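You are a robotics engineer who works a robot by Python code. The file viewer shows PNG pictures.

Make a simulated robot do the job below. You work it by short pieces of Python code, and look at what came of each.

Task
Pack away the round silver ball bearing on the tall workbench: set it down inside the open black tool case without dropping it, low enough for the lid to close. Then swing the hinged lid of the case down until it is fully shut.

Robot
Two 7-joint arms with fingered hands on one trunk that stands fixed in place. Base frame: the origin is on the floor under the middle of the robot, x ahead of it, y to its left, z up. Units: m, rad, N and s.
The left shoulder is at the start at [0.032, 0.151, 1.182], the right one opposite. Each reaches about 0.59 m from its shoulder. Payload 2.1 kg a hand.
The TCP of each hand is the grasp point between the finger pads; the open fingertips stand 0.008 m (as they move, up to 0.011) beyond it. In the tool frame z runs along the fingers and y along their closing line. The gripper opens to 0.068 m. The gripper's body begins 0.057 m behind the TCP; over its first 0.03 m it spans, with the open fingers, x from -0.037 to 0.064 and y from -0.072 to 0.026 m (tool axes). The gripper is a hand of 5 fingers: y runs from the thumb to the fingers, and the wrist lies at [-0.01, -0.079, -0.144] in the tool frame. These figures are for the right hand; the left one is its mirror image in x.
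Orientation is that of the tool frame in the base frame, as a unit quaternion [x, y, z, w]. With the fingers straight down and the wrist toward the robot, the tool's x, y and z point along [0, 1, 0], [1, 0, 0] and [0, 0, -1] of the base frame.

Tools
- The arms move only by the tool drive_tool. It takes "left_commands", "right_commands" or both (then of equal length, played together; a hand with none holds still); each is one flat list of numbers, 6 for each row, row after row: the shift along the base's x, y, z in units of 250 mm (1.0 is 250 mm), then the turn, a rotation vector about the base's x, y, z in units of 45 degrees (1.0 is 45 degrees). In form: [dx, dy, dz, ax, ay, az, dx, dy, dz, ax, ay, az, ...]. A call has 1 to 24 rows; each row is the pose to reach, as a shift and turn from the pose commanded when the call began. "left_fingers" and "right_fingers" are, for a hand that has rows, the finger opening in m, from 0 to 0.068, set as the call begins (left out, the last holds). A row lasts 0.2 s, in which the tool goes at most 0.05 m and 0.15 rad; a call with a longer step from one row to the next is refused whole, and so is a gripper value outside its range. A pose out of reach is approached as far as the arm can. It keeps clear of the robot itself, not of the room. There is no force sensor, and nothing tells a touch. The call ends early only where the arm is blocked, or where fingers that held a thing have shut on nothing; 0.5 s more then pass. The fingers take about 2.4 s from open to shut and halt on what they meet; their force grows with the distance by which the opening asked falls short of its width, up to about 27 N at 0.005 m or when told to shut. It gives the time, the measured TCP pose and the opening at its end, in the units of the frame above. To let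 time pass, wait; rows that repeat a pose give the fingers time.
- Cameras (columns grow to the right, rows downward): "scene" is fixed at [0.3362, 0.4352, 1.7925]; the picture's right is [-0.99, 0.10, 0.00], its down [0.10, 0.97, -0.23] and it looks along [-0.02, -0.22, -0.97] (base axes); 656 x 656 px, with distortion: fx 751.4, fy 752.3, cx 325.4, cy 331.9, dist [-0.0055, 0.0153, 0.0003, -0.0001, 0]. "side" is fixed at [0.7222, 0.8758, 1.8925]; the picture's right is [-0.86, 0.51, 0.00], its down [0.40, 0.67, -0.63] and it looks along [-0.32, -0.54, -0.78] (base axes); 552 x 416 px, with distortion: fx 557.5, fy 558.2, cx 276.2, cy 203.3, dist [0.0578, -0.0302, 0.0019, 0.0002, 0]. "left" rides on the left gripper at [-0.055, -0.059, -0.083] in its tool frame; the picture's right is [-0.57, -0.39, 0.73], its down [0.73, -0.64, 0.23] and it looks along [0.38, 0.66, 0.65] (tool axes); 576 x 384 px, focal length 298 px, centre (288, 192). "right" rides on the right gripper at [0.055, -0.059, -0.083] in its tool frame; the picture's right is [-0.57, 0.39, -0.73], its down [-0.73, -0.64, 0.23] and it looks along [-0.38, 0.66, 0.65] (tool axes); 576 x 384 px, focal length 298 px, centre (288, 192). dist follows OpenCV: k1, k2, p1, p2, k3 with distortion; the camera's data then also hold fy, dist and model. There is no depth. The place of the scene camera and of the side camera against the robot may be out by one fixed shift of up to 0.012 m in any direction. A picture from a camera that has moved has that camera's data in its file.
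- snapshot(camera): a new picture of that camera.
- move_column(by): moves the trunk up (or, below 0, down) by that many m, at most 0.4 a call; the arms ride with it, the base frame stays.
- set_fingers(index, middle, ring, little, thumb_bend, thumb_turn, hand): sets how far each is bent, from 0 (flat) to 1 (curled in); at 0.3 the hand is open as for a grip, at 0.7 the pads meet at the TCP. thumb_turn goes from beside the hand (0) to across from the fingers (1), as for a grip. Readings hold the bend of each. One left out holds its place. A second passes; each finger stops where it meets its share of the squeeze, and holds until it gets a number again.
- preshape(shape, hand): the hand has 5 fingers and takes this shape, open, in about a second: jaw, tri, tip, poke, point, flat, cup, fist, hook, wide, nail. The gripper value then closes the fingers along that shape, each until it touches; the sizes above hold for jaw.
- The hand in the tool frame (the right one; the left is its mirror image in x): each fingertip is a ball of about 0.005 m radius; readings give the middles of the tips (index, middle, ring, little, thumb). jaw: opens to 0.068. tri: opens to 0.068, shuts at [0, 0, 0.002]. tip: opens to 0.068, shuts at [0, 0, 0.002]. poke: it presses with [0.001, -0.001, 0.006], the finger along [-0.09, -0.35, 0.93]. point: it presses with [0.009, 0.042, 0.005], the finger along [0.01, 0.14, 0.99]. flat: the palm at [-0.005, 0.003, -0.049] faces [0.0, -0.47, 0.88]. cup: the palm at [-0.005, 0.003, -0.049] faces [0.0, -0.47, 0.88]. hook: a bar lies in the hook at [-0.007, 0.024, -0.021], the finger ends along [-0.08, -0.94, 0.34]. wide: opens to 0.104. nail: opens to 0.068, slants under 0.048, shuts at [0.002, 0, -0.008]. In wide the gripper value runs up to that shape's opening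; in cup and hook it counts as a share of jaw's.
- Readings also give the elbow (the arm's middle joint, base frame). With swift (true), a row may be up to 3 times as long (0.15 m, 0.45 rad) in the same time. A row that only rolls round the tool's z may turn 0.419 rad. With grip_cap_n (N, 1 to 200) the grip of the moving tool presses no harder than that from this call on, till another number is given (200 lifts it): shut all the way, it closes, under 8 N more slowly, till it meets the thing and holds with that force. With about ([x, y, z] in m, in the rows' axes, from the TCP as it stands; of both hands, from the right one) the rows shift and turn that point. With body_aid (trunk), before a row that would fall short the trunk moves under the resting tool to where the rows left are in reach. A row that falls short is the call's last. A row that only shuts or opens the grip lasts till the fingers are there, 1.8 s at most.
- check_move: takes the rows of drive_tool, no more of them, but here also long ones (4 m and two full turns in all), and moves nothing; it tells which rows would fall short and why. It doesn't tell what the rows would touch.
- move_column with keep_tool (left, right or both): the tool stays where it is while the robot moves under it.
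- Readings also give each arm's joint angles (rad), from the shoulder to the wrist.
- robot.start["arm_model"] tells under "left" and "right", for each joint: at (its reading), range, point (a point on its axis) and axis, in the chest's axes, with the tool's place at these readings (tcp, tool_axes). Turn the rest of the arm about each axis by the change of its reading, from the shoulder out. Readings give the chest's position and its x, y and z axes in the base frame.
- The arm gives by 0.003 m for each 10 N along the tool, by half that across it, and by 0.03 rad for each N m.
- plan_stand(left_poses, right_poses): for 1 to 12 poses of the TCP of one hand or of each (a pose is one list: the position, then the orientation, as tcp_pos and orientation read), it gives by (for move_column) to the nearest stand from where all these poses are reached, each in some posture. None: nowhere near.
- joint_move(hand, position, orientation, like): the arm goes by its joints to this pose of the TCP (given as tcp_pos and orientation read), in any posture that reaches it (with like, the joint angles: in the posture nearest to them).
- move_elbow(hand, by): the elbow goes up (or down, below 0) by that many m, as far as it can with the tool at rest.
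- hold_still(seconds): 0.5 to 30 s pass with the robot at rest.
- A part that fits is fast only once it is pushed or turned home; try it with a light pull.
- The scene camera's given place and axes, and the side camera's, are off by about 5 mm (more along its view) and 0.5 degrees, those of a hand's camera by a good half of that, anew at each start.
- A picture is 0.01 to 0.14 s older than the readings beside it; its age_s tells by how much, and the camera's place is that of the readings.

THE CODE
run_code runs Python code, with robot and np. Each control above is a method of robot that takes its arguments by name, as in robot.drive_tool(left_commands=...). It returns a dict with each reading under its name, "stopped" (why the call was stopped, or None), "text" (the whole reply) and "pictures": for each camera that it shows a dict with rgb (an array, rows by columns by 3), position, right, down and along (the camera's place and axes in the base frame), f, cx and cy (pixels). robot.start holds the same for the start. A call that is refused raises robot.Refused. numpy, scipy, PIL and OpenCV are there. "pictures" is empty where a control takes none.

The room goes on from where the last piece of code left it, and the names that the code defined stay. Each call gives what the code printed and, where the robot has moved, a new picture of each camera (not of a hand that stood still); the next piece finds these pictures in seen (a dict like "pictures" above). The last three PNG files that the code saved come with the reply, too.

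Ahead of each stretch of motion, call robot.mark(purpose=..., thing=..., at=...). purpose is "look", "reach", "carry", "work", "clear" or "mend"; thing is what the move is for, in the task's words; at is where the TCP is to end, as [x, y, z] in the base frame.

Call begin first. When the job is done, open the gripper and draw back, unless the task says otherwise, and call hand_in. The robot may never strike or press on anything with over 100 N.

Request:
begin()

```text
The code runs in /workdir/runs/start0.
t: 0.0
left_tcp_pos: [0.2247, 0.3219, 1.1835]
left_orientation: [0.707, 0.707, 0.0, -0.001]
left_opening: 0.0677
left_shape: jaw
left_bend: [0.3, 0.3, 0.3, 0.3, 0.3, 0.97]
left_fingertips: [[-0.0039, 0.0383, 0.0018], [0.0066, 0.0394, 0.0029], [0.0187, 0.0386, 0.0002], [0.0285, 0.0368, -0.0123], [-0.0009, -0.0391, 0.0008]]
left_joint angles: [1.285, 1.986, -0.602, 2.086, 1.883, -1.422, 0.257]
left_elbow: [-0.0309, 0.3561, 1.2279]
right_tcp_pos: [0.2952, 0.0524, 1.1224]
right_orientation: [0.707, 0.707, -0.002, 0.001]
right_opening: 0.0678
right_shape: jaw
right_bend: [0.3, 0.3, 0.3, 0.3, 0.3, 0.97]
right_fingertips: [[0.004, 0.0374, 0.0017], [-0.0077, 0.0392, 0.0032], [-0.0185, 0.0389, -0.0003], [-0.0282, 0.0369, -0.0114], [-0.0002, -0.0387, 0.0022]]
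right_joint angles: [1.913, 0.162, -1.433, 1.963, -1.874, 1.772, -1.395]
right_elbow: [0.2414, -0.1633, 1.2466]
trunk travel left (down, up): [-0.421, 0.482]
chest position: [0.0155, 0.0031, 1.1835]
chest axes: [[0.9983, 0.0003, -0.0583], [-0.0004, 1.0, -0.0021], [0.0583, 0.0021, 0.9983]]
at 0 s; pictures: scene, right, left, side
```

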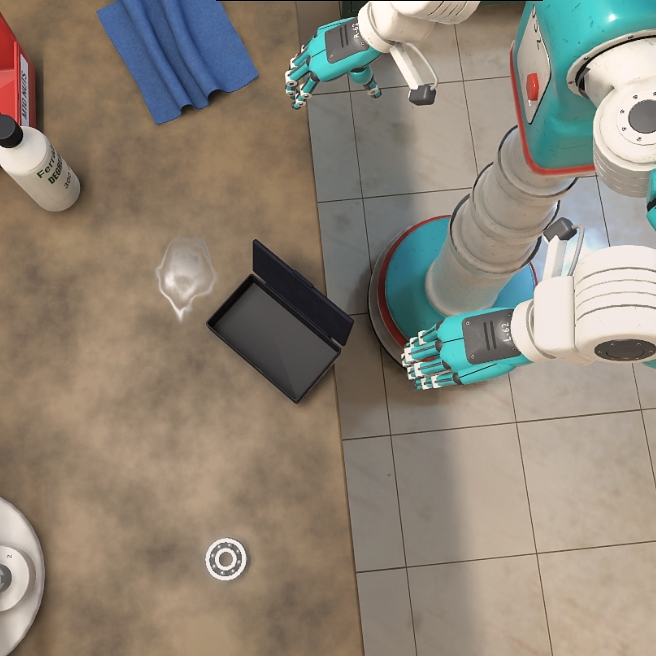

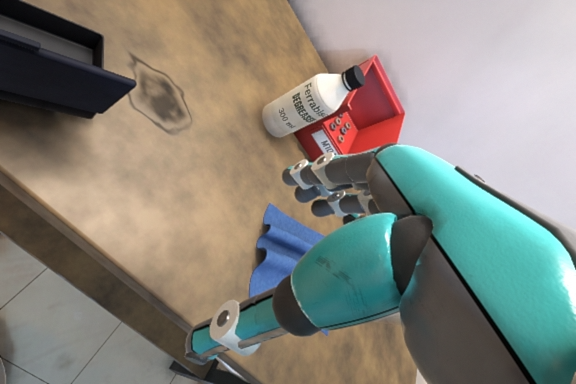

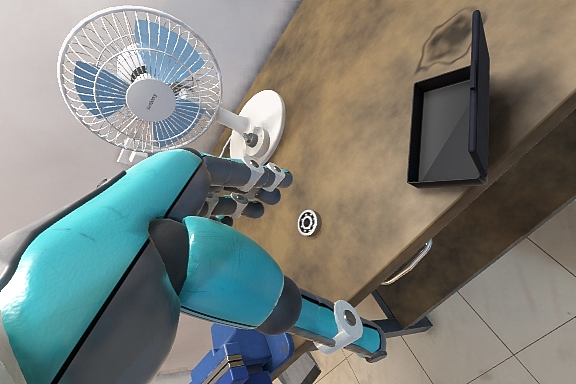

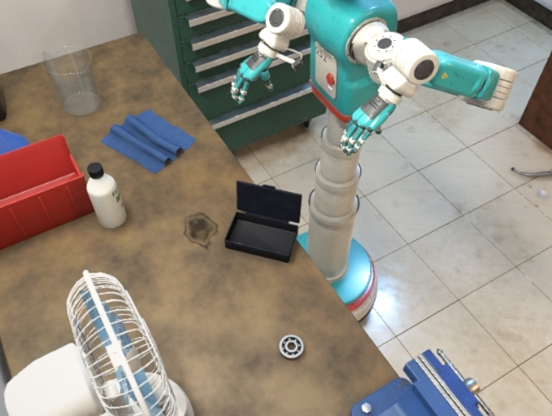

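```python
import numpy as np, cv2
from PIL import Image
S=robot.start
print(S.keys())
for k,p in S['pictures'].items():
    print(k,{a:(b if a!='rgb' else b.shape) for a,b in p.items()})
print(S['arm_model'])
print(S['text'])
def crop(p,x0,y0,x1,y1,s,name,grid=True,gam=1.0):
    im=p['rgb'][y0:y1,x0:x1].astype(np.float32)
    im=(255*(im/255)**gam).astype(np.uint8)
    im=cv2.resize(im,None,fx=s,fy=s,interpolation=cv2.INTER_CUBIC)
    im=np.ascontiguousarray(im)
    if grid:
        st=10 if s>=5 else 20
        for x in range((x0//st+1)*st,x1,st):
            X=int((x-x0+0.5)*s); cv2.line(im,(X,0),(X,8),(255,255,0),1); cv2.putText(im,str(x),(X-12,20),0,0.35,(255,255,0),1)
        for y in range((y0//st+1)*st,y1,st):
            Y=int((y-y0+0.5)*s); cv2.line(im,(0,Y),(8,Y),(255,255,0),1); cv2.putText(im,str(y),(10,Y+4),0,0.35,(255,255,0),1)
    Image.fromarray(im).save(name)
P0=S['pictures']
crop(P0['scene'],195,230,365,410,6,'a.png',gam=0.55)
crop(P0['side'],215,170,315,270,10,'b.png',gam=0.55)
crop(P0['left'],390,0,510,200,5,'c.png',gam=0.55)
```

```text
dict_keys(['stopped', 'text', 't', 'left_tcp_pos', 'left_orientation', 'left_opening', 'left_shape', 'left_bend', 'left_fingertips', 'left_joint angles', 'left_elbow', 'right_tcp_pos', 'right_orientation', 'right_opening', 'right_shape', 'right_bend', 'right_fingertips', 'right_joint angles', 'right_elbow', 'trunk travel left (down, up)', 'chest position', 'chest axes', 'pictures', 'arm_model'])
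scene {'position': array([0.3362, 0.4352, 1.7925]), 'right': array([-0.995 ,  0.0999,  0.    ]), 'down': array([ 0.0973,  0.9693, -0.2257]), 'along': array([-0.0225, -0.2245, -0.9742]), 'f': 751.4, 'cx': 325.4, 'cy': 331.9, 'fy': 752.3, 'dist': array([-0.0055,  0.0153,  0.0003, -0.0001,  0.    ]), 'model': 'radial', 'age_s': 0.075, 'rgb': (656, 656, 3)}
right {'position': array([0.2377, 0.1059, 1.205 ]), 'right': array([ 0.3877, -0.565 ,  0.7283]), 'down': array([-0.6409, -0.7331, -0.2276]), 'along': array([ 0.6624, -0.3785, -0.6464]), 'f': 297.5, 'cx': 288.0, 'cy': 192.0, 'age_s': 0.067, 'rgb': (384, 576, 3)}
left {'position': array([0.1643, 0.2661, 1.268 ]), 'right': array([-0.3875, -0.5679, -0.7262]), 'down': array([-0.6413,  0.7319, -0.2302]), 'along': array([ 0.6622,  0.3765, -0.6478]), 'f': 297.5, 'cx': 288.0, 'cy': 192.0, 'age_s': 0.071, 'rgb': (384, 576, 3)}
side {'position': array([0.7222, 0.8758, 1.8925]), 'right': array([-0.8604,  0.5096,  0.    ]), 'down': array([ 0.3956,  0.6679, -0.6304]), 'along': array([-0.3212, -0.5424, -0.7763]), 'f': 557.5, 'cx': 276.2, 'cy': 203.3, 'fy': 558.2, 'dist': array([ 0.0578, -0.0302,  0.0019,  0.0002,  0.    ]), 'model': 'radial', 'age_s': 0.084, 'rgb': (416, 552, 3)}
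{'left': {'at': [1.28421, 1.98706, -0.60127, 2.08532, 1.88234, -1.42192, 0.25587], 'range': [[-1.15192, 2.96706], [-0.40143, 2.56563], [-2.56563, 2.56563], [0.03491, 2.51327], [-2.86234, 2.86234], [-2.00713, 2.00713], [-3.00197, 3.00197]], 'point': [[0.0166, 0.0892, 0.0003], [0.0166, 0.1484, 0.0004], [-0.0088, 0.2083, 0.008], [-0.0497, 0.3538, 0.042], [0.0039, 0.3606, 0.0853], [0.117, 0.3261, 0.1547], [0.1526, 0.3262, 0.1129]], 'axis': [[0.0001, -1.0, -0.0021], [0.2799, -0.002, 0.96], [0.3883, -0.9143, -0.1151], [0.5656, 0.335, -0.7535], [-0.8244, 0.252, -0.5068], [-0.1925, -0.9669, -0.1675], [-0.6486, -0.0027, 0.7611]], 'slides': [False, False, False, False, False, False, False], 'tcp': [0.2047, 0.3167, 0.0159], 'tool_axes': [[-0.0001, 1.0, 0.0035], [0.9982, -0.0001, 0.0599], [0.0599, 0.0035, -0.9982]]}, 'right': {'at': [1.91288, 0.16214, -1.43222, 1.96367, -1.87431, 1.77203, -1.39452], 'range': [[-1.15192, 2.96706], [-0.40143, 2.56563], [-2.56563, 2.56563], [0.03491, 2.51327], [-2.86234, 2.86234], [-2.00713, 2.00713], [-3.00197, 3.00197]], 'point': [[0.0166, -0.0941, -0.0001], [0.0166, -0.1533, -0.0002], [0.0775, -0.1639, 0.0216], [0.2221, -0.1639, 0.0773], [0.2281, -0.096, 0.0898], [0.1925, 0.0363, 0.0958], [0.2281, 0.0364, 0.0539]], 'axis': [[0.0001, -1.0, -0.0021], [0.3381, 0.002, -0.9411], [0.9288, -0.162, 0.3333], [-0.3558, -0.1383, 0.9243], [-0.2599, 0.9646, 0.0443], [-0.7503, -0.1729, -0.6381], [0.6475, 0.0022, -0.762]], 'slides': [False, False, False, False, False, False, False], 'tcp': [0.28, 0.0466, -0.0431], 'tool_axes': [[0.0005, 1.0, 0.0033], [0.9983, -0.0007, 0.0586], [0.0586, 0.0033, -0.9983]]}}
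t: 0.0
left_tcp_pos: [0.2247, 0.3219, 1.1835]
left_orientation: [0.707, 0.707, 0.0, -0.001]
left_opening: 0.0677
left_shape: jaw
left_bend: [0.3, 0.3, 0.3, 0.3, 0.3, 0.97]
left_fingertips: [[-0.0039, 0.0383, 0.0018], [0.0066, 0.0394, 0.0029], [0.0187, 0.0386, 0.0002], [0.0285, 0.0368, -0.0123], [-0.0009, -0.0391, 0.0008]]
left_joint angles: [1.285, 1.986, -0.602, 2.086, 1.883, -1.422, 0.257]
left_elbow: [-0.0309, 0.3561, 1.2279]
right_tcp_pos: [0.2952, 0.0524, 1.1224]
right_orientation: [0.707, 0.707, -0.002, 0.001]
right_opening: 0.0678
right_shape: jaw
right_bend: [0.3, 0.3, 0.3, 0.3, 0.3, 0.97]
right_fingertips: [[0.004, 0.0374, 0.0017], [-0.0077, 0.0392, 0.0032], [-0.0185, 0.0389, -0.0003], [-0.0282, 0.0369, -0.0114], [-0.0002, -0.0387, 0.0022]]
right_joint angles: [1.913, 0.162, -1.433, 1.963, -1.874, 1.772, -1.395]
right_elbow: [0.2414, -0.1633, 1.2466]
trunk travel left (down, up): [-0.421, 0.482]
chest position: [0.0155, 0.0031, 1.1835]
chest axes: [[0.9983, 0.0003, -0.0583], [-0.0004, 1.0, -0.0021], [0.0583, 0.0021, 0.9983]]
at 0 s; pictures: a.png, b.png, c.png
```

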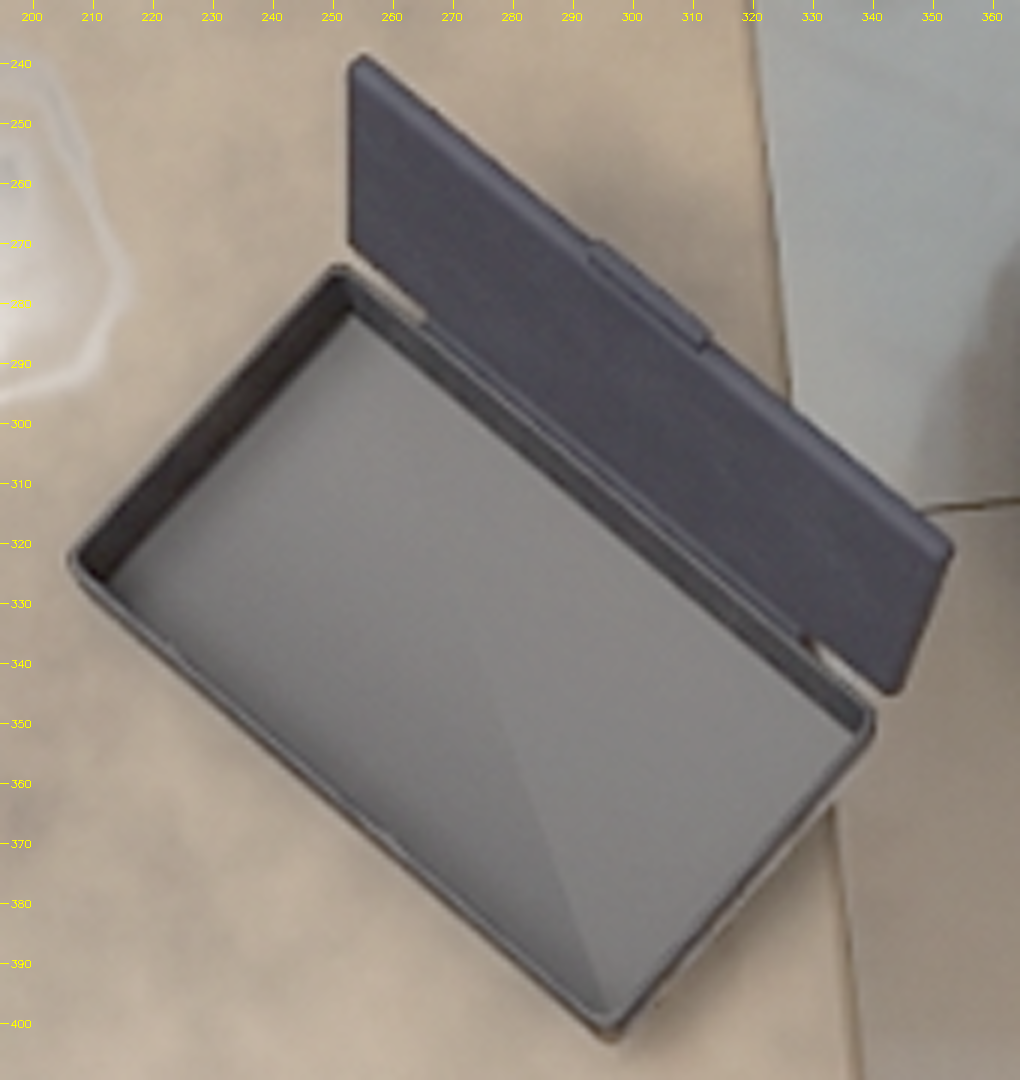

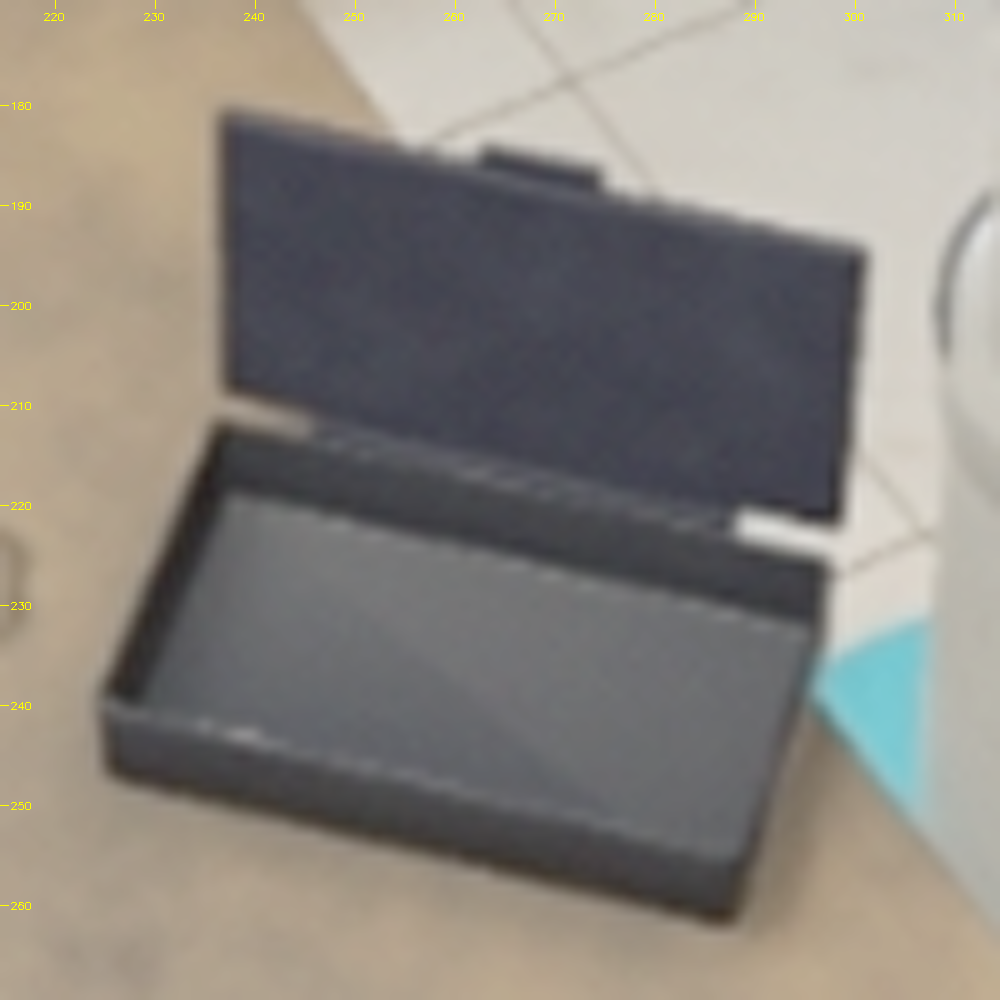

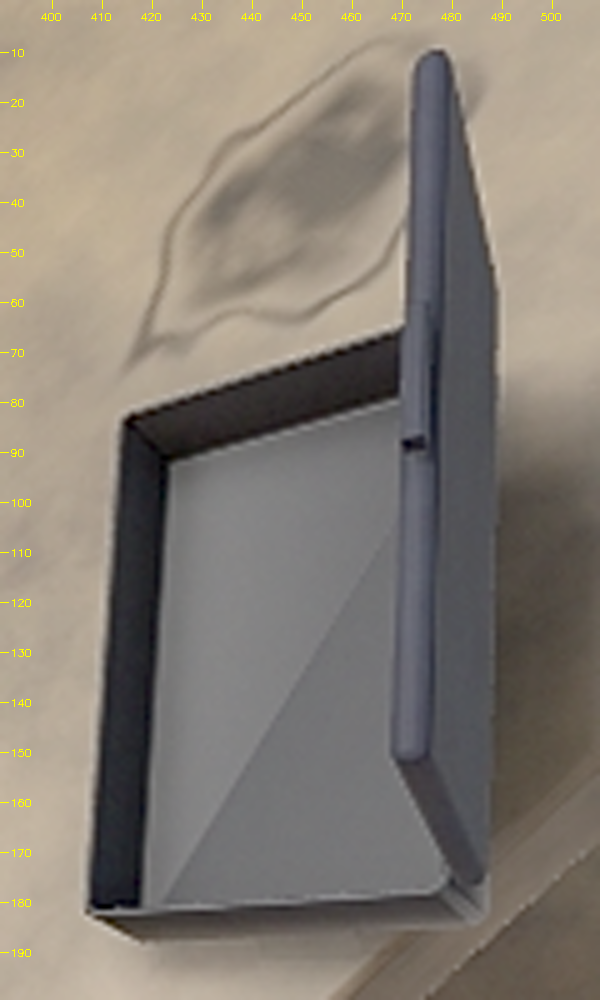

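```python
crop(P0['scene'],196,530,256,590,10,'a1.png')
crop(P0['side'],271,327,311,367,15,'a2.png')
crop(P0['left'],289,203,329,243,15,'a3.png')
Image.fromarray(np.hstack([np.array(Image.open(f'a{i}.png')) for i in (1,2,3)])).save('a.png')
crop(P0['right'],0,0,200,150,5,'b.png',gam=0.55)
crop(P0['scene'],385,200,656,420,4,'c.png')
```

```text
at 0 s; pictures: a.png, b.png, c.png
```

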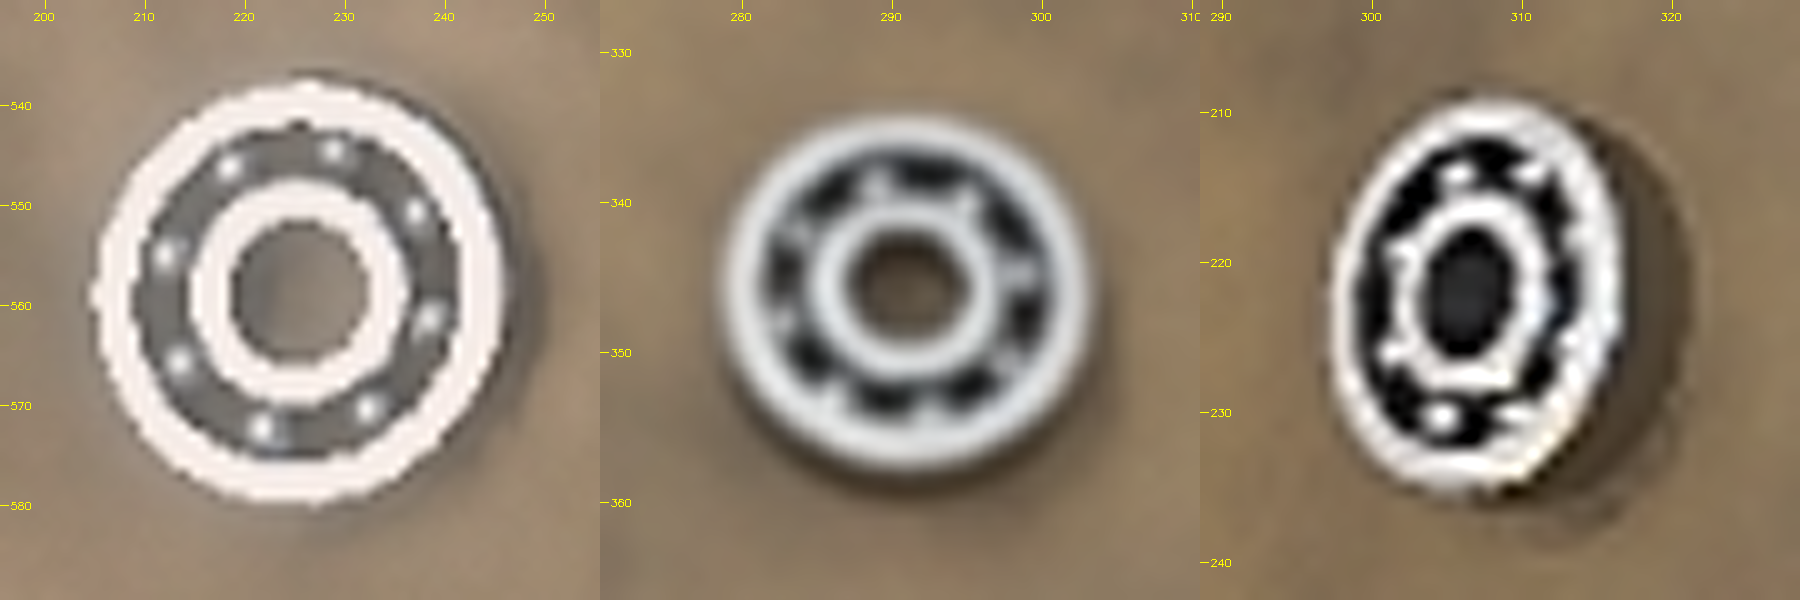

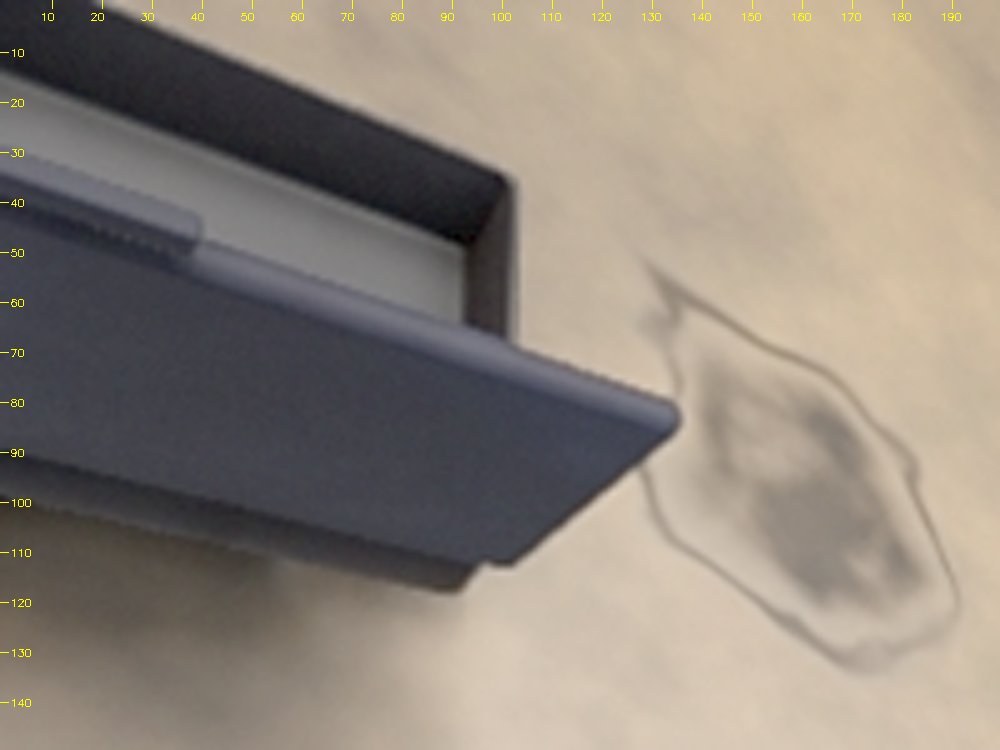

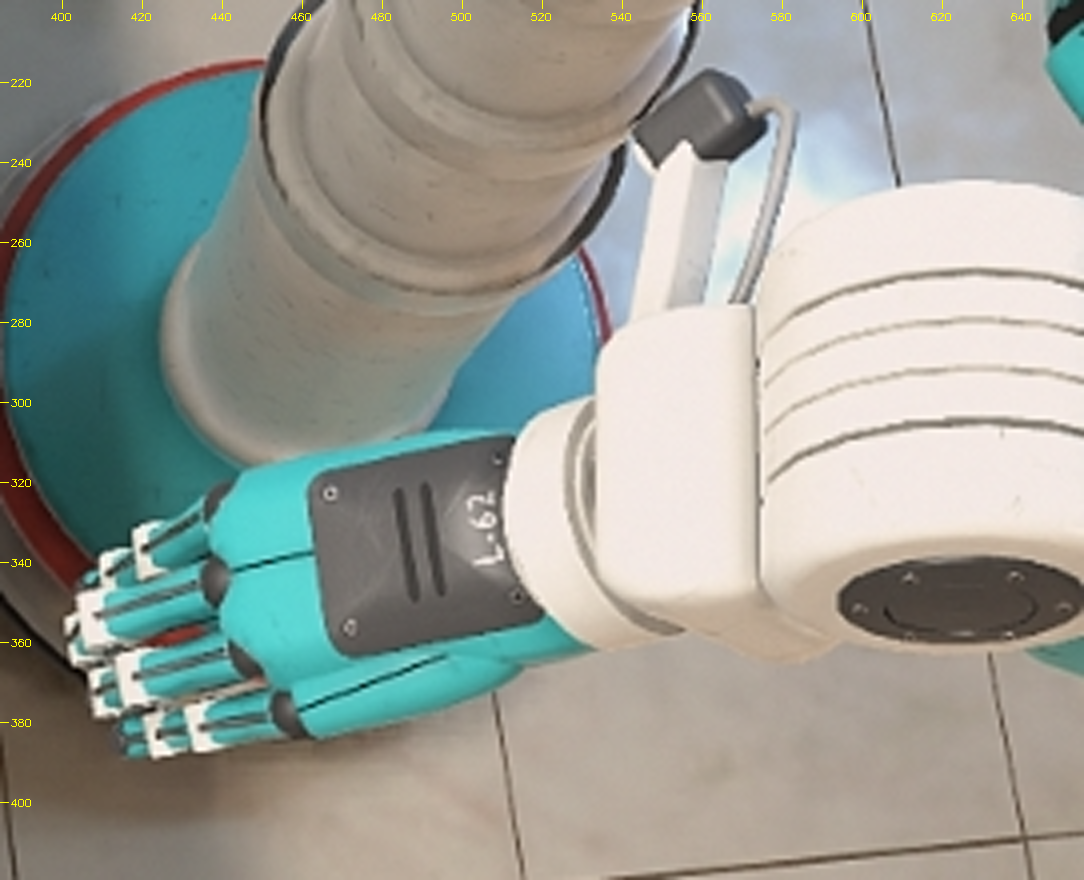

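```python
from scipy.spatial.transform import Rotation as Rot
from scipy.optimize import least_squares
def camR(p): return np.array([p['right'],p['down'],p['along']])
def proj(p,X,dp=np.zeros(3),dr=np.zeros(3)):
    X=np.atleast_2d(X).astype(float)
    R=camR(p)@Rot.from_rotvec(dr).as_matrix().T
    c=(X-(p['position']+dp))@R.T
    x=c[:,0]/c[:,2]; y=c[:,1]/c[:,2]
    if 'dist' in p:
        k1,k2,p1,p2,k3=p['dist']; r2=x*x+y*y; d=1+k1*r2+k2*r2**2+k3*r2**3
        x,y=x*d+2*p1*x*y+p2*(r2+2*x*x), y*d+p1*(r2+2*y*y)+2*p2*x*y
    return np.stack([p['cx']+p['f']*x,p['cy']+p.get('fy',p['f'])*y],1)
def ray(p,uv,dp=np.zeros(3),dr=np.zeros(3)):
    K=np.array([[p['f'],0,p['cx']],[0,p.get('fy',p['f']),p['cy']],[0,0,1]])
    n=cv2.undistortPoints(np.array([[uv]],float),K,np.array(p.get('dist',np.zeros(5))))[0,0]
    R=camR(p)@Rot.from_rotvec(dr).as_matrix().T
    d=R.T@np.array([n[0],n[1],1]); return p['position']+dp,d/np.linalg.norm(d)
def tri(obs):
    A=np.zeros((3,3));b=np.zeros(3)
    for p,uv in obs:
        o,d=ray(p,uv);M=np.eye(3)-np.outer(d,d);A+=M;b+=M@o
    X=np.linalg.solve(A,b)
    return X,[np.round(proj(p,X)[0]-uv,1) for p,uv in obs]
def onz(p,uv,z,dp=np.zeros(3),dr=np.zeros(3)):
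    o,d=ray(p,uv,dp,dr); return o+d*(z-o[2])/d[2]
np.set_printoptions(precision=4,suppress=True)
obs={
'bear':{'scene':(225.4,558.8),'side':(291,346),'left':(307,222)},
'rimFR':{'scene':(206.8,322.8),'side':(225,239.3),'left':(415,83),'right':(101.5,35.5)},
'rimFL':{'scene':(296.3,401.3),'side':(288.8,255.8),'left':(407.5,181.5)},
'rimBR':{'scene':(251.3,274.3),'side':(236.3,211.8)},
'rimBL':{'scene':(339.8,349.3),'side':(297.3,226),'left':(480.5,177.5)},
'lidR':{'scene':(254.5,240),'side':(237,181),'left':(476,10.5),'right':(134.5,82.5)},
'lidL':{'scene':(352.3,321.5),'side':(301,194.8),'left':(471.7,150)},
'floorBR':{'scene':(253.5,282),'side':(237.3,218.5)},
'floorFR':{'left':(423.3,92),'right':(92.5,49)},
'tabR':{'scene':(293.5,270.8),'side':(263,184.3),'right':(39.5,44)},
'tabL':{'scene':(312.3,286),'side':(274.7,186.6),'left':(472,86.5)},
'stain':{'scene':(180.5,320),'left':(415,73),'right':(128,51)},
}
for k,o in obs.items():
    print(k,*tri([(P0[c],uv) for c,uv in o.items()]))
    if 'scene' in o and 'side' in o: print('    fixed',tri([(P0[c],o[c]) for c in ('scene','side')]))
    if 'left' in o and 'right' in o: print('    hands',tri([(P0[c],o[c]) for c in ('left','right')]))
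```

```text
bear [0.4612 0.4855 0.8884] [array([-3.4,  3.1]), array([-1.4, -2.3]), array([1.4, 2.6])]
    fixed (array([0.4582, 0.4841, 0.873 ]), [array([0.8, 0.7]), array([-0.6, -0.1])])
rimFR [0.4605 0.2123 0.9117] [array([-2.5,  4.8]), array([-1.1, -2.8]), array([0.7, 1.3]), array([-1.3,  2.1])]
    fixed (array([0.458 , 0.2033, 0.8902]), [array([1.8, 1.6]), array([-1.3, -0.4])])
    hands (array([0.4597, 0.212 , 0.9159]), [array([-0.2, -0.1]), array([-0.3,  0.2])])
rimFL [0.3632 0.3154 0.906 ] [array([-3.7,  3.8]), array([-1.6, -2.7]), array([2.5, 4.2])]
    fixed (array([0.3576, 0.3098, 0.8849]), [array([1.2, 1. ]), array([-0.9, -0.2])])
rimBR [0.3989 0.1448 0.8856] [array([1.6, 1.5]), array([-1.1, -0.4])]
    fixed (array([0.3989, 0.1448, 0.8856]), [array([1.6, 1.5]), array([-1.1, -0.4])])
rimBL [0.3049 0.2579 0.9038] [array([-3.2,  3.9]), array([-1.2, -2.2]), array([3.5, 3.3])]
    fixed (array([0.2985, 0.2506, 0.8836]), [array([1. , 0.9]), array([-0.7, -0.1])])
lidR [0.3899 0.1456 0.9963] [array([-2.8,  6. ]), array([-0.9, -3. ]), array([1.5, 0.5]), array([-2. ,  2.8])]
    fixed (array([0.3856, 0.1327, 0.9733]), [array([2. , 1.9]), array([-1.3, -0.5])])
    hands (array([0.3911, 0.1461, 0.9979]), [array([-0.5, -0.3]), array([-0.6,  0.6])])
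lidL [0.2917 0.2469 0.993 ] [array([-3.6,  4.5]), array([-1.2, -2.6]), array([4.2, 4.1])]
    fixed (array([0.2847, 0.2385, 0.9723]), [array([1.2, 1. ]), array([-0.8, -0.2])])
floorBR [0.3988 0.1479 0.8635] [array([1.3, 1.2]), array([-0.9, -0.3])]
    fixed (array([0.3988, 0.1479, 0.8635]), [array([1.3, 1.2]), array([-0.9, -0.3])])
floorFR [0.4587 0.2126 0.8907] [array([-0.2, -0.1]), array([-0.3,  0.3])]
    hands (array([0.4587, 0.2126, 0.8907]), [array([-0.2, -0.1]), array([-0.3,  0.3])])
tabR [0.3497 0.1865 1.0016] [array([-2.9,  5.3]), array([-1.3, -2.7]), array([-6.7,  4.3])]
    fixed (array([0.3443, 0.1762, 0.9807]), [array([1.9, 1.7]), array([-1.3, -0.4])])
tabL [0.3308 0.2048 1.0006] [array([-3. ,  4.7]), array([-0.9, -2.5]), array([3.9, 2.6])]
    fixed (array([0.3254, 0.1955, 0.9807]), [array([1.4, 1.2]), array([-0.9, -0.3])])
stain [0.4911 0.1966 0.8937] [array([0.5, 1.1]), array([-0. , -0.8]), array([0.2, 0.5])]
    hands (array([0.4913, 0.1973, 0.8928]), [array([-0.3, -0.2]), array([-0.3,  0.3])])
at 0 s; pictures: none, as the robot has not moved
```

```python
def tips(r,h):
    R=Rot.from_quat(r[h+'_orientation']).as_matrix()
    return np.array(r[h+'_tcp_pos'])+np.array(r[h+'_fingertips'])@R.T
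def cropm(p,x0,y0,x1,y1,s,pts,name=None,gam=1.0,lines=()):
    crop(p,x0,y0,x1,y1,s,'/tmp/t.bmp',gam=gam); im=np.array(Image.open('/tmp/t.bmp'))
    f=lambda u:(int(round((u[0]-x0+.5)*s)),int(round((u[1]-y0+.5)*s)))
    for u in pts: cv2.circle(im,f(u),3,(255,0,0),-1)
    for L in lines:
        for a,b in zip(L[:-1],L[1:]): cv2.line(im,f(a),f(b),(0,255,0),1)
    if name: Image.fromarray(im).save(name)
    return im
for c in ('scene','side'):
    for h in ('left','right'):
        print(c,h,proj(P0[c],tips(S,h)).round(1).tolist(), proj(P0[c],P0[h]['position']))
def pp(c): return np.vstack([proj(P0[c],tips(S,'left')),proj(P0[c],tips(S,'right')),proj(P0[c],P0['left']['position']),proj(P0[c],P0['right']['position'])])
cropm(P0['scene'],275,30,445,120,8,pp('scene'),'a.png')
i1=cropm(P0['side'],222,45,312,115,9,pp('side'));i2=cropm(P0['side'],325,95,395,165,9,pp('side'))
Image.fromarray(np.hstack([i1,i2])).save('b.png')
cropm(P0['scene'],390,320,470,400,10,pp('scene'),'c.png')
```

```text
scene left [[399.1, 352.6], [399.2, 365.4], [402.3, 379.2], [407.6, 388.4], [492.3, 346.7]] [[534.8166 247.2402]]
scene right [[290.6, 112.5], [287.8, 102.7], [287.0, 91.0], [287.5, 75.8], [366.9, 101.8]] [[400.7902 104.4793]]
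side left [[337.9, 144.2], [340.7, 148.4], [345.2, 151.4], [349.9, 149.4], [373.8, 129.4]] [[371.4693  71.4359]]
side right [[236.9, 100.6], [233.5, 98.2], [231.1, 94.0], [229.5, 86.9], [267.3, 87.6]] [[288.5885  65.6136]]
at 0 s; pictures: a.png, b.png, c.png
```

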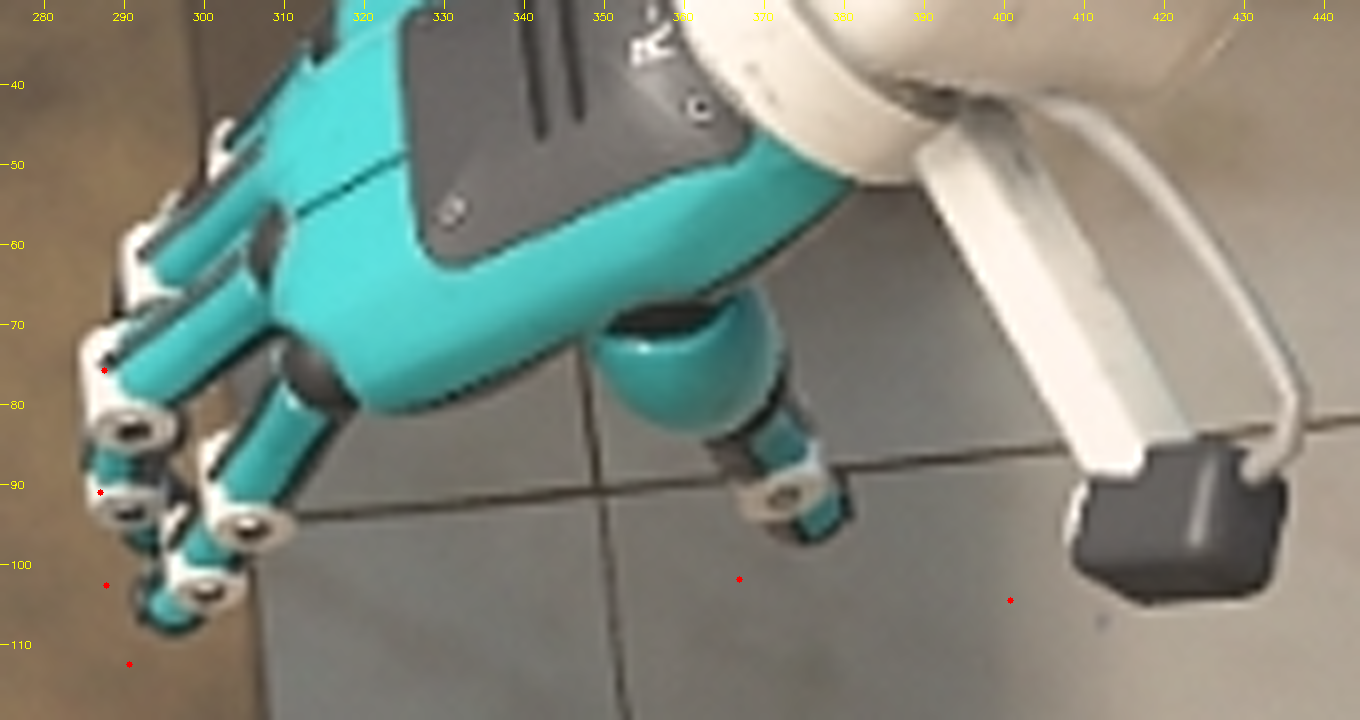

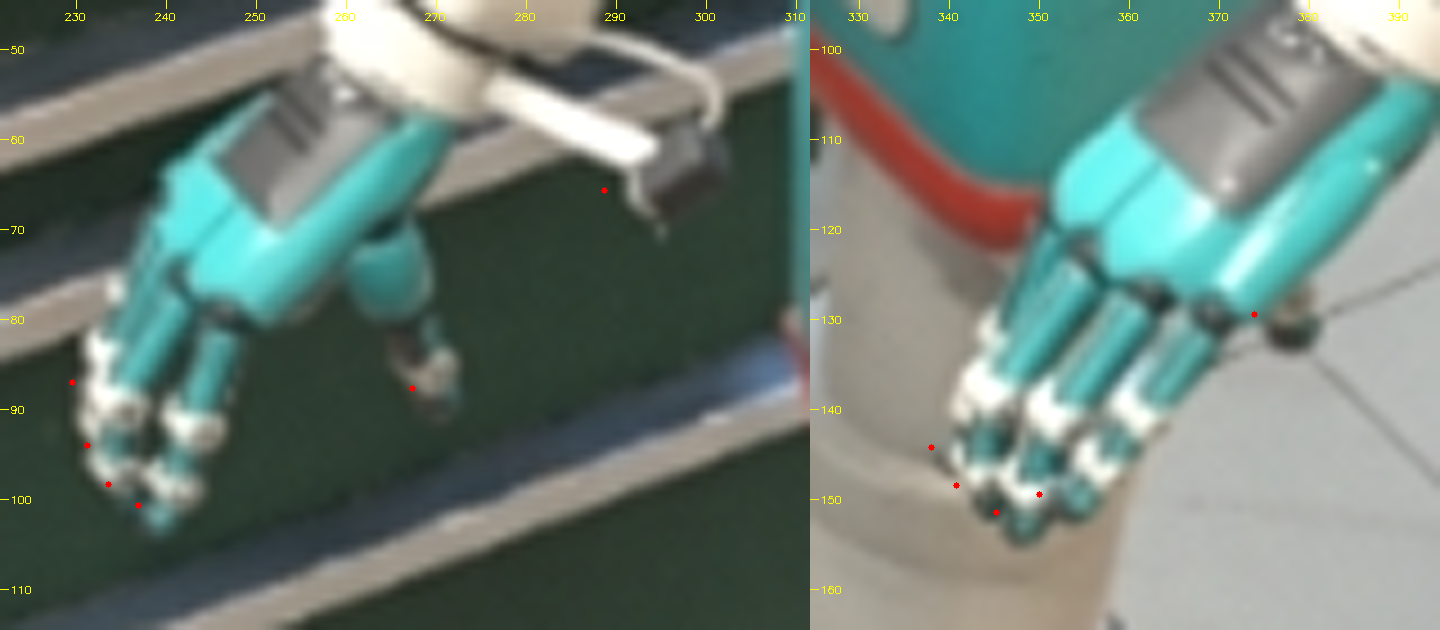

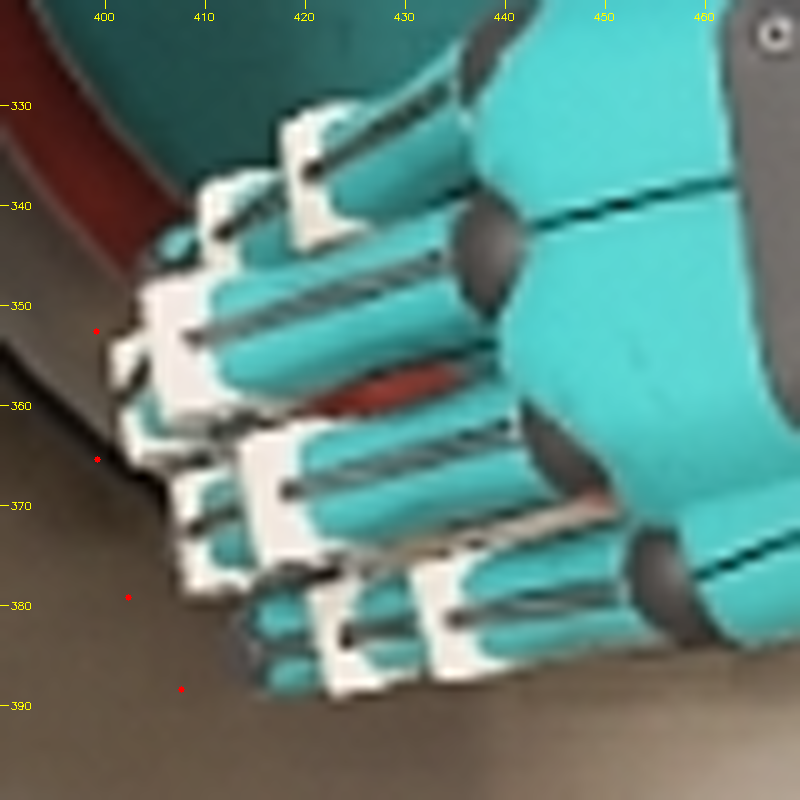

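```python
TL,TR=tips(S,'left'),tips(S,'right')
anch=[('scene',P0['scene'],TR[0],(295.8,104.8)),('scene',P0['scene'],TR[4],(375,93.5)),('scene',P0['scene'],TL[0],(408.5,346.5)),('scene',P0['scene'],TL[3],(417,384)),
('side',P0['side'],TR[0],(239,101.8)),('side',P0['side'],TR[4],(270,89)),('side',P0['side'],TL[2],(348.3,153)),('side',P0['side'],TL[3],(354,150.4)),('side',P0['side'],TL[4],(378,131))]
OB=[(k,c,P0[c],uv) for k,o in obs.items() for c,uv in o.items() if not (k=='tabR' and c=='right')]
cams=['scene','side','left','right']
def campar(x,c,p):
    i=cams.index(c); a=x[6*i:6*i+6]; R=camR(p).T
    return R@a[:3]+(x[24:27] if i<2 else 0), R@a[3:]
def BA(OB,anch,extra=None):
    names=sorted({o[0] for o in OB})
    X0=np.array([tri([(p,uv) for k,c,p,uv in OB if k==n])[0] for n in names])
    def res(x):
        r=[]
        X=dict(zip(names,x[27:].reshape(-1,3)))
        for k,c,p,uv in OB: r+=list((proj(p,X[k],*campar(x,c,p))[0]-uv)/(0.35 if k.startswith('bear') else 0.8))
        for c,p,Y,uv in anch: r+=list((proj(p,Y,*campar(x,c,p))[0]-uv)/(1.2 if c in cams[:2] else 4))
        for i in range(4):
            s=1 if i<2 else .55
            r+=list(x[6*i:6*i+6]/(s*np.array([.004,.004,.008,.007,.007,.007])))
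        r+=list(x[24:27]/.006)
        if extra: r+=extra(X)
        return np.array(r)
    s=least_squares(res,np.r_[np.zeros(27),X0.ravel()],x_scale=0.005)
    C=np.linalg.inv(s.jac.T@s.jac); sd=np.sqrt(np.diag(C))[27:].reshape(-1,3)
    X=dict(zip(names,s.x[27:].reshape(-1,3)))
    print('cost',s.cost,len(s.fun)-len(s.x)); print(s.x[:24].reshape(4,6),s.x[24:27])
    for n,d in zip(names,sd): print(n,X[n],d)
    return s.x[:27],X
ex=lambda X:[(X[a][2]-X['rimFR'][2])/.001 for a in('rimFL','rimBL','rimBR')]+[(X['lidL'][2]-X['lidR'][2])/.001]
cx,X=BA(OB,anch,ex)
def pj(c,p,Y): return proj(p,Y,*campar(cx,c,p))
def oz(c,p,uv,z): return onz(p,uv,z,*campar(cx,c,p))
z=X['bear'][2]
print('dia',np.linalg.norm(oz('scene',P0['scene'],(205.2,558.8),z)-oz('scene',P0['scene'],(245.7,558.8),z)))
cropm(P0['left'],180,130,420,384,4,pj('left',P0['left'],TL),'a.png')
cropm(P0['right'],160,130,400,384,4,pj('right',P0['right'],TR),'b.png')
```

```text
cost 8.450959870726134 54
[[-0.0015  0.0017  0.0048 -0.0043 -0.003   0.0013]
 [-0.0006 -0.0011  0.0047  0.0052 -0.0013 -0.0021]
 [-0.0008  0.001  -0.0014 -0.0013 -0.0005  0.0009]
 [-0.0004  0.0014  0.0019 -0.002   0.001  -0.0004]] [ 0.0031 -0.001  -0.004 ]
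bear [0.4633 0.4847 0.8928] [0.0016 0.0016 0.0029]
floorBR [0.4059 0.1593 0.8872] [0.0015 0.0023 0.0052]
floorFR [0.464  0.2126 0.8822] [0.0026 0.0014 0.004 ]
lidL [0.2956 0.2472 0.9939] [0.001  0.0011 0.0023]
lidR [0.3934 0.1447 0.9939] [0.0011 0.0012 0.0022]
rimBL [0.3081 0.2588 0.9081] [0.0012 0.0012 0.0027]
rimBR [0.4061 0.1562 0.9088] [0.0014 0.0016 0.0028]
rimFL [0.3665 0.3155 0.9089] [0.0013 0.0013 0.0027]
rimFR [0.464  0.2116 0.9088] [0.0015 0.0013 0.0026]
stain [0.4995 0.1973 0.8821] [0.0019 0.0014 0.0032]
tabL [0.3346 0.2053 1.0008] [0.001  0.0011 0.0025]
tabR [0.3532 0.1862 1.0007] [0.0011 0.0019 0.0043]
dia 0.046120757244650784
at 0 s; pictures: a.png, b.png
```

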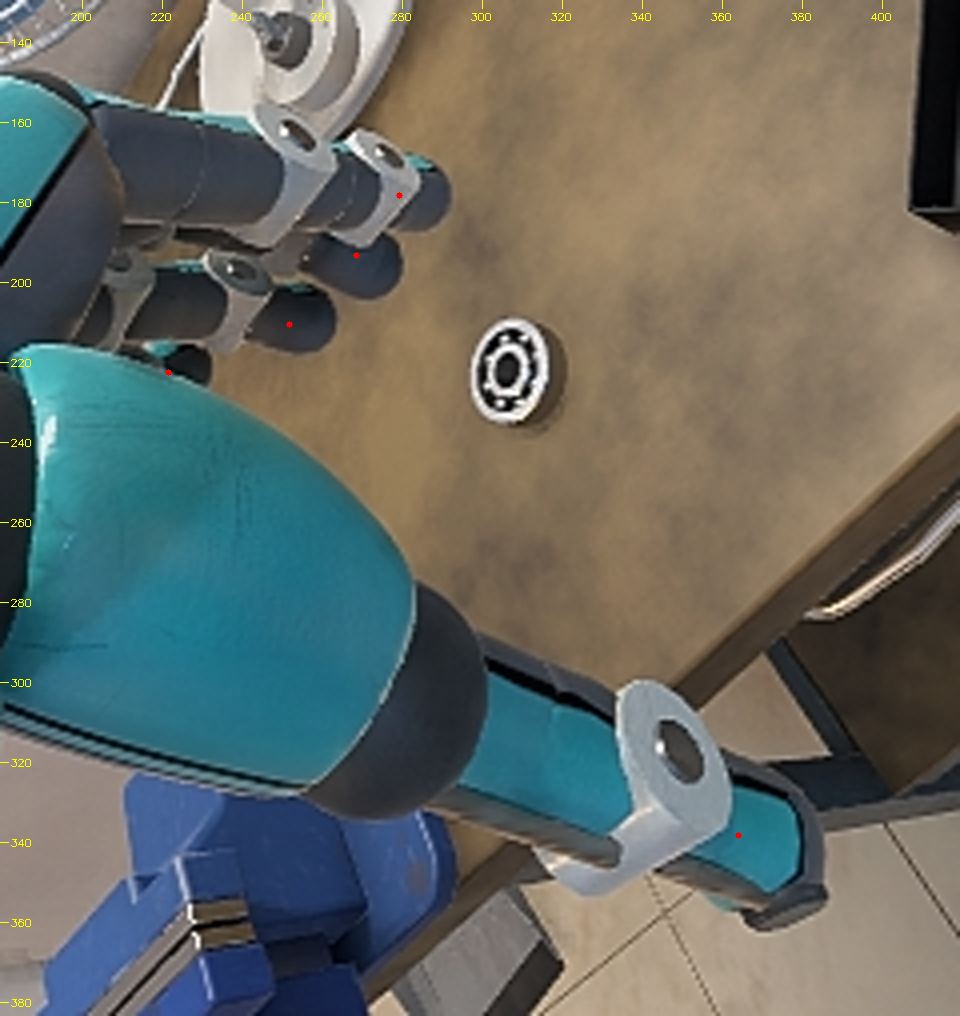

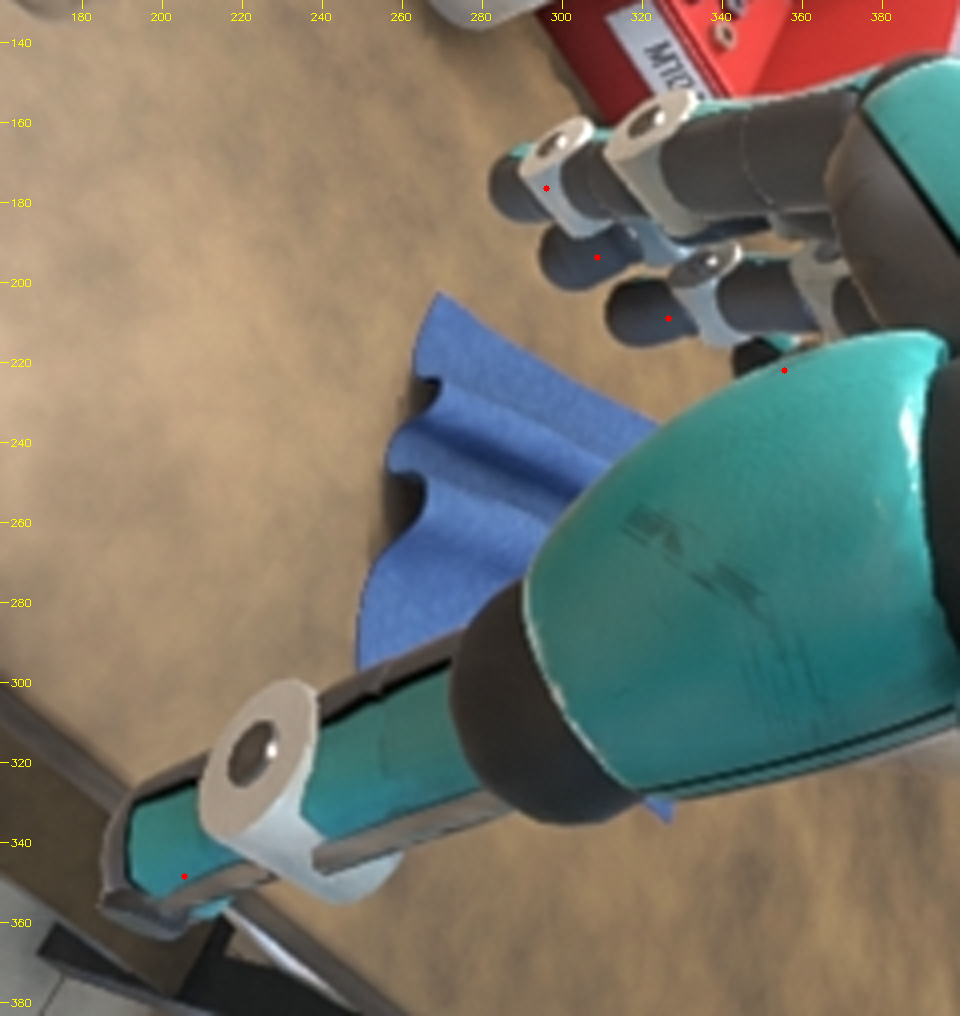

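```python
R0=Rot.from_matrix(np.array([[0,1,0],[1,0,0],[0,0,-1]]).T)
def ori(yaw,pitch=0,roll=0):
    # yaw about base z; pitch>0 tilts the fingers forward (toward tool y)
    return Rot.from_euler('z',yaw,degrees=True)*Rot.from_euler('y',-pitch,degrees=True)*Rot.from_euler('x',roll,degrees=True)*R0
def pose(p,R): return [float(v) for v in list(p)+list(R.as_quat())]
B=np.array([0.4633,0.4847,0.890]); Cc=np.array([0.38,0.243,0.894])
for yaw in (40,20,0,-20,-45,-70):
    for pit in (0,10,20):
        r=robot.plan_stand(left_poses=[pose(B,ori(yaw,pit))])
        print('B',yaw,pit,r['text'] if isinstance(r,dict) else r)
for yaw in (-47,-60,-70,-80,-90):
    r=robot.plan_stand(left_poses=[pose(Cc,ori(yaw,0))])
    print('C',yaw,r['text'] if isinstance(r,dict) else r)
```

```text
B 40 0 by: None
B 40 10 by: None
B 40 20 by: None
B 20 0 by: None
B 20 10 by: None
B 20 20 by: None
B 0 0 by: None
B 0 10 by: None
B 0 20 by: None
B -20 0 by: None
B -20 10 by: None
B -20 20 by: None
B -45 0 by: None
B -45 10 by: None
B -45 20 by: None
B -70 0 by: None
B -70 10 by: None
B -70 20 by: None
C -47 by: -0.1
C -60 by: -0.2
C -70 by: -0.2
C -80 by: -0.2
C -90 by: -0.2
at 0 s; pictures: scene, side
```

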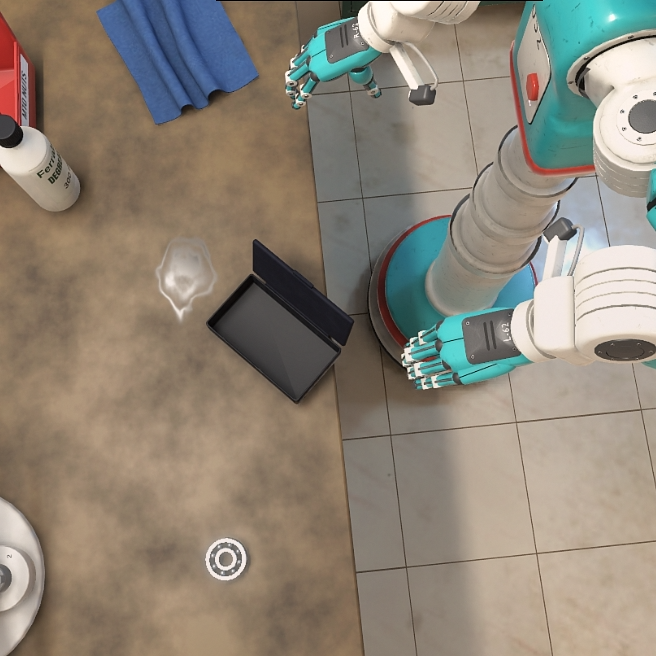

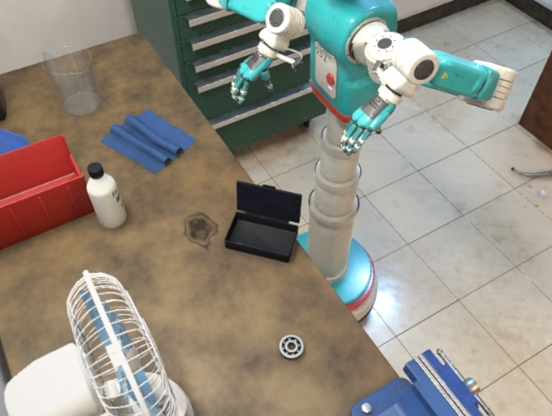

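```python
for yaw in (55,40,30,15):
    out=[]
    for pit in (25,30,35,40,45,50,60):
        r=robot.plan_stand(left_poses=[pose(B,ori(yaw,pit))])
        out.append((pit,r['by']))
    print(yaw,out)
AM=S['arm_model']
for h in ('left','right'):
    p=np.array(AM[h]['point']);print(np.linalg.norm(np.diff(p,axis=0),axis=1),np.linalg.norm(p[3]-p[1]),np.linalg.norm(p[5]-p[3]), np.array(AM[h]['tool_axes'])@(p[5]-AM[h]['tcp']))
def rows_to(p0,Ra,poses):
    out=[]
    for p,R in poses: out+=list((np.array(p)-p0)/.25)+list((R*Ra.inv()).as_rotvec()/(np.pi/4))
    return [float(v) for v in out]
pL=np.array(S['left_tcp_pos']);RL=Rot.from_quat(S['left_orientation'])
for pit in (0,20,35):
    print(robot.check_move(left_commands=rows_to(pL,RL,[(B,ori(38,pit))]))['text'])
```

```text
55 [(25, -0.2), (30, -0.2), (35, -0.3), (40, -0.3), (45, -0.3), (50, -0.3), (60, -0.3)]
40 [(25, -0.2), (30, -0.2), (35, -0.2), (40, -0.3), (45, -0.3), (50, -0.3), (60, -0.3)]
30 [(25, -0.2), (30, -0.2), (35, -0.2), (40, -0.3), (45, -0.3), (50, -0.3), (60, -0.3)]
15 [(25, None), (30, None), (35, None), (40, -0.3), (45, -0.3), (50, -0.3), (60, -0.3)]
[0.0592 0.0655 0.1549 0.0692 0.1371 0.0549] 0.219807665926373 0.2031193491521672 [ 0.0099 -0.0792 -0.1438]
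[0.0592 0.0655 0.155  0.0693 0.1371 0.055 ] 0.2198837420092718 0.2032202007675418 [-0.0099 -0.0792 -0.1438]
left hand would fall short: row 1 (row 1: the arm is stretched; short by 0.075 m and 0.122 rad; no clear posture reaches the last pose from here; with body_aid the robot looks for a place from which the rows are in reach)
left fingertips at the last pose, as now bent (base frame): [[0.494, 0.503, 0.889], [0.488, 0.513, 0.888], [0.481, 0.521, 0.891], [0.474, 0.528, 0.904], [0.431, 0.459, 0.89]]
left hand would fall short: row 1 (row 1: the arm is stretched; short by 0.042 m and 0.07 rad; the last pose is in reach with the trunk moved by -0.1 m; with body_aid the robot looks for a place from which the rows are in reach)
left fingertips at the last pose, as now bent (base frame): [[0.493, 0.502, 0.903], [0.487, 0.512, 0.902], [0.479, 0.52, 0.905], [0.468, 0.524, 0.916], [0.433, 0.461, 0.877]]
left hand would fall short: row 1 (row 1: the arm is stretched; short by 0.033 m and 0.07 rad; the last pose is in reach with the trunk moved by -0.15 m; with body_aid the robot looks for a place from which the rows are in reach)
left fingertips at the last pose, as now bent (base frame): [[0.49, 0.5, 0.912], [0.484, 0.509, 0.911], [0.476, 0.517, 0.914], [0.462, 0.519, 0.923], [0.437, 0.464, 0.868]]
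at 0 s; pictures: scene, side
```

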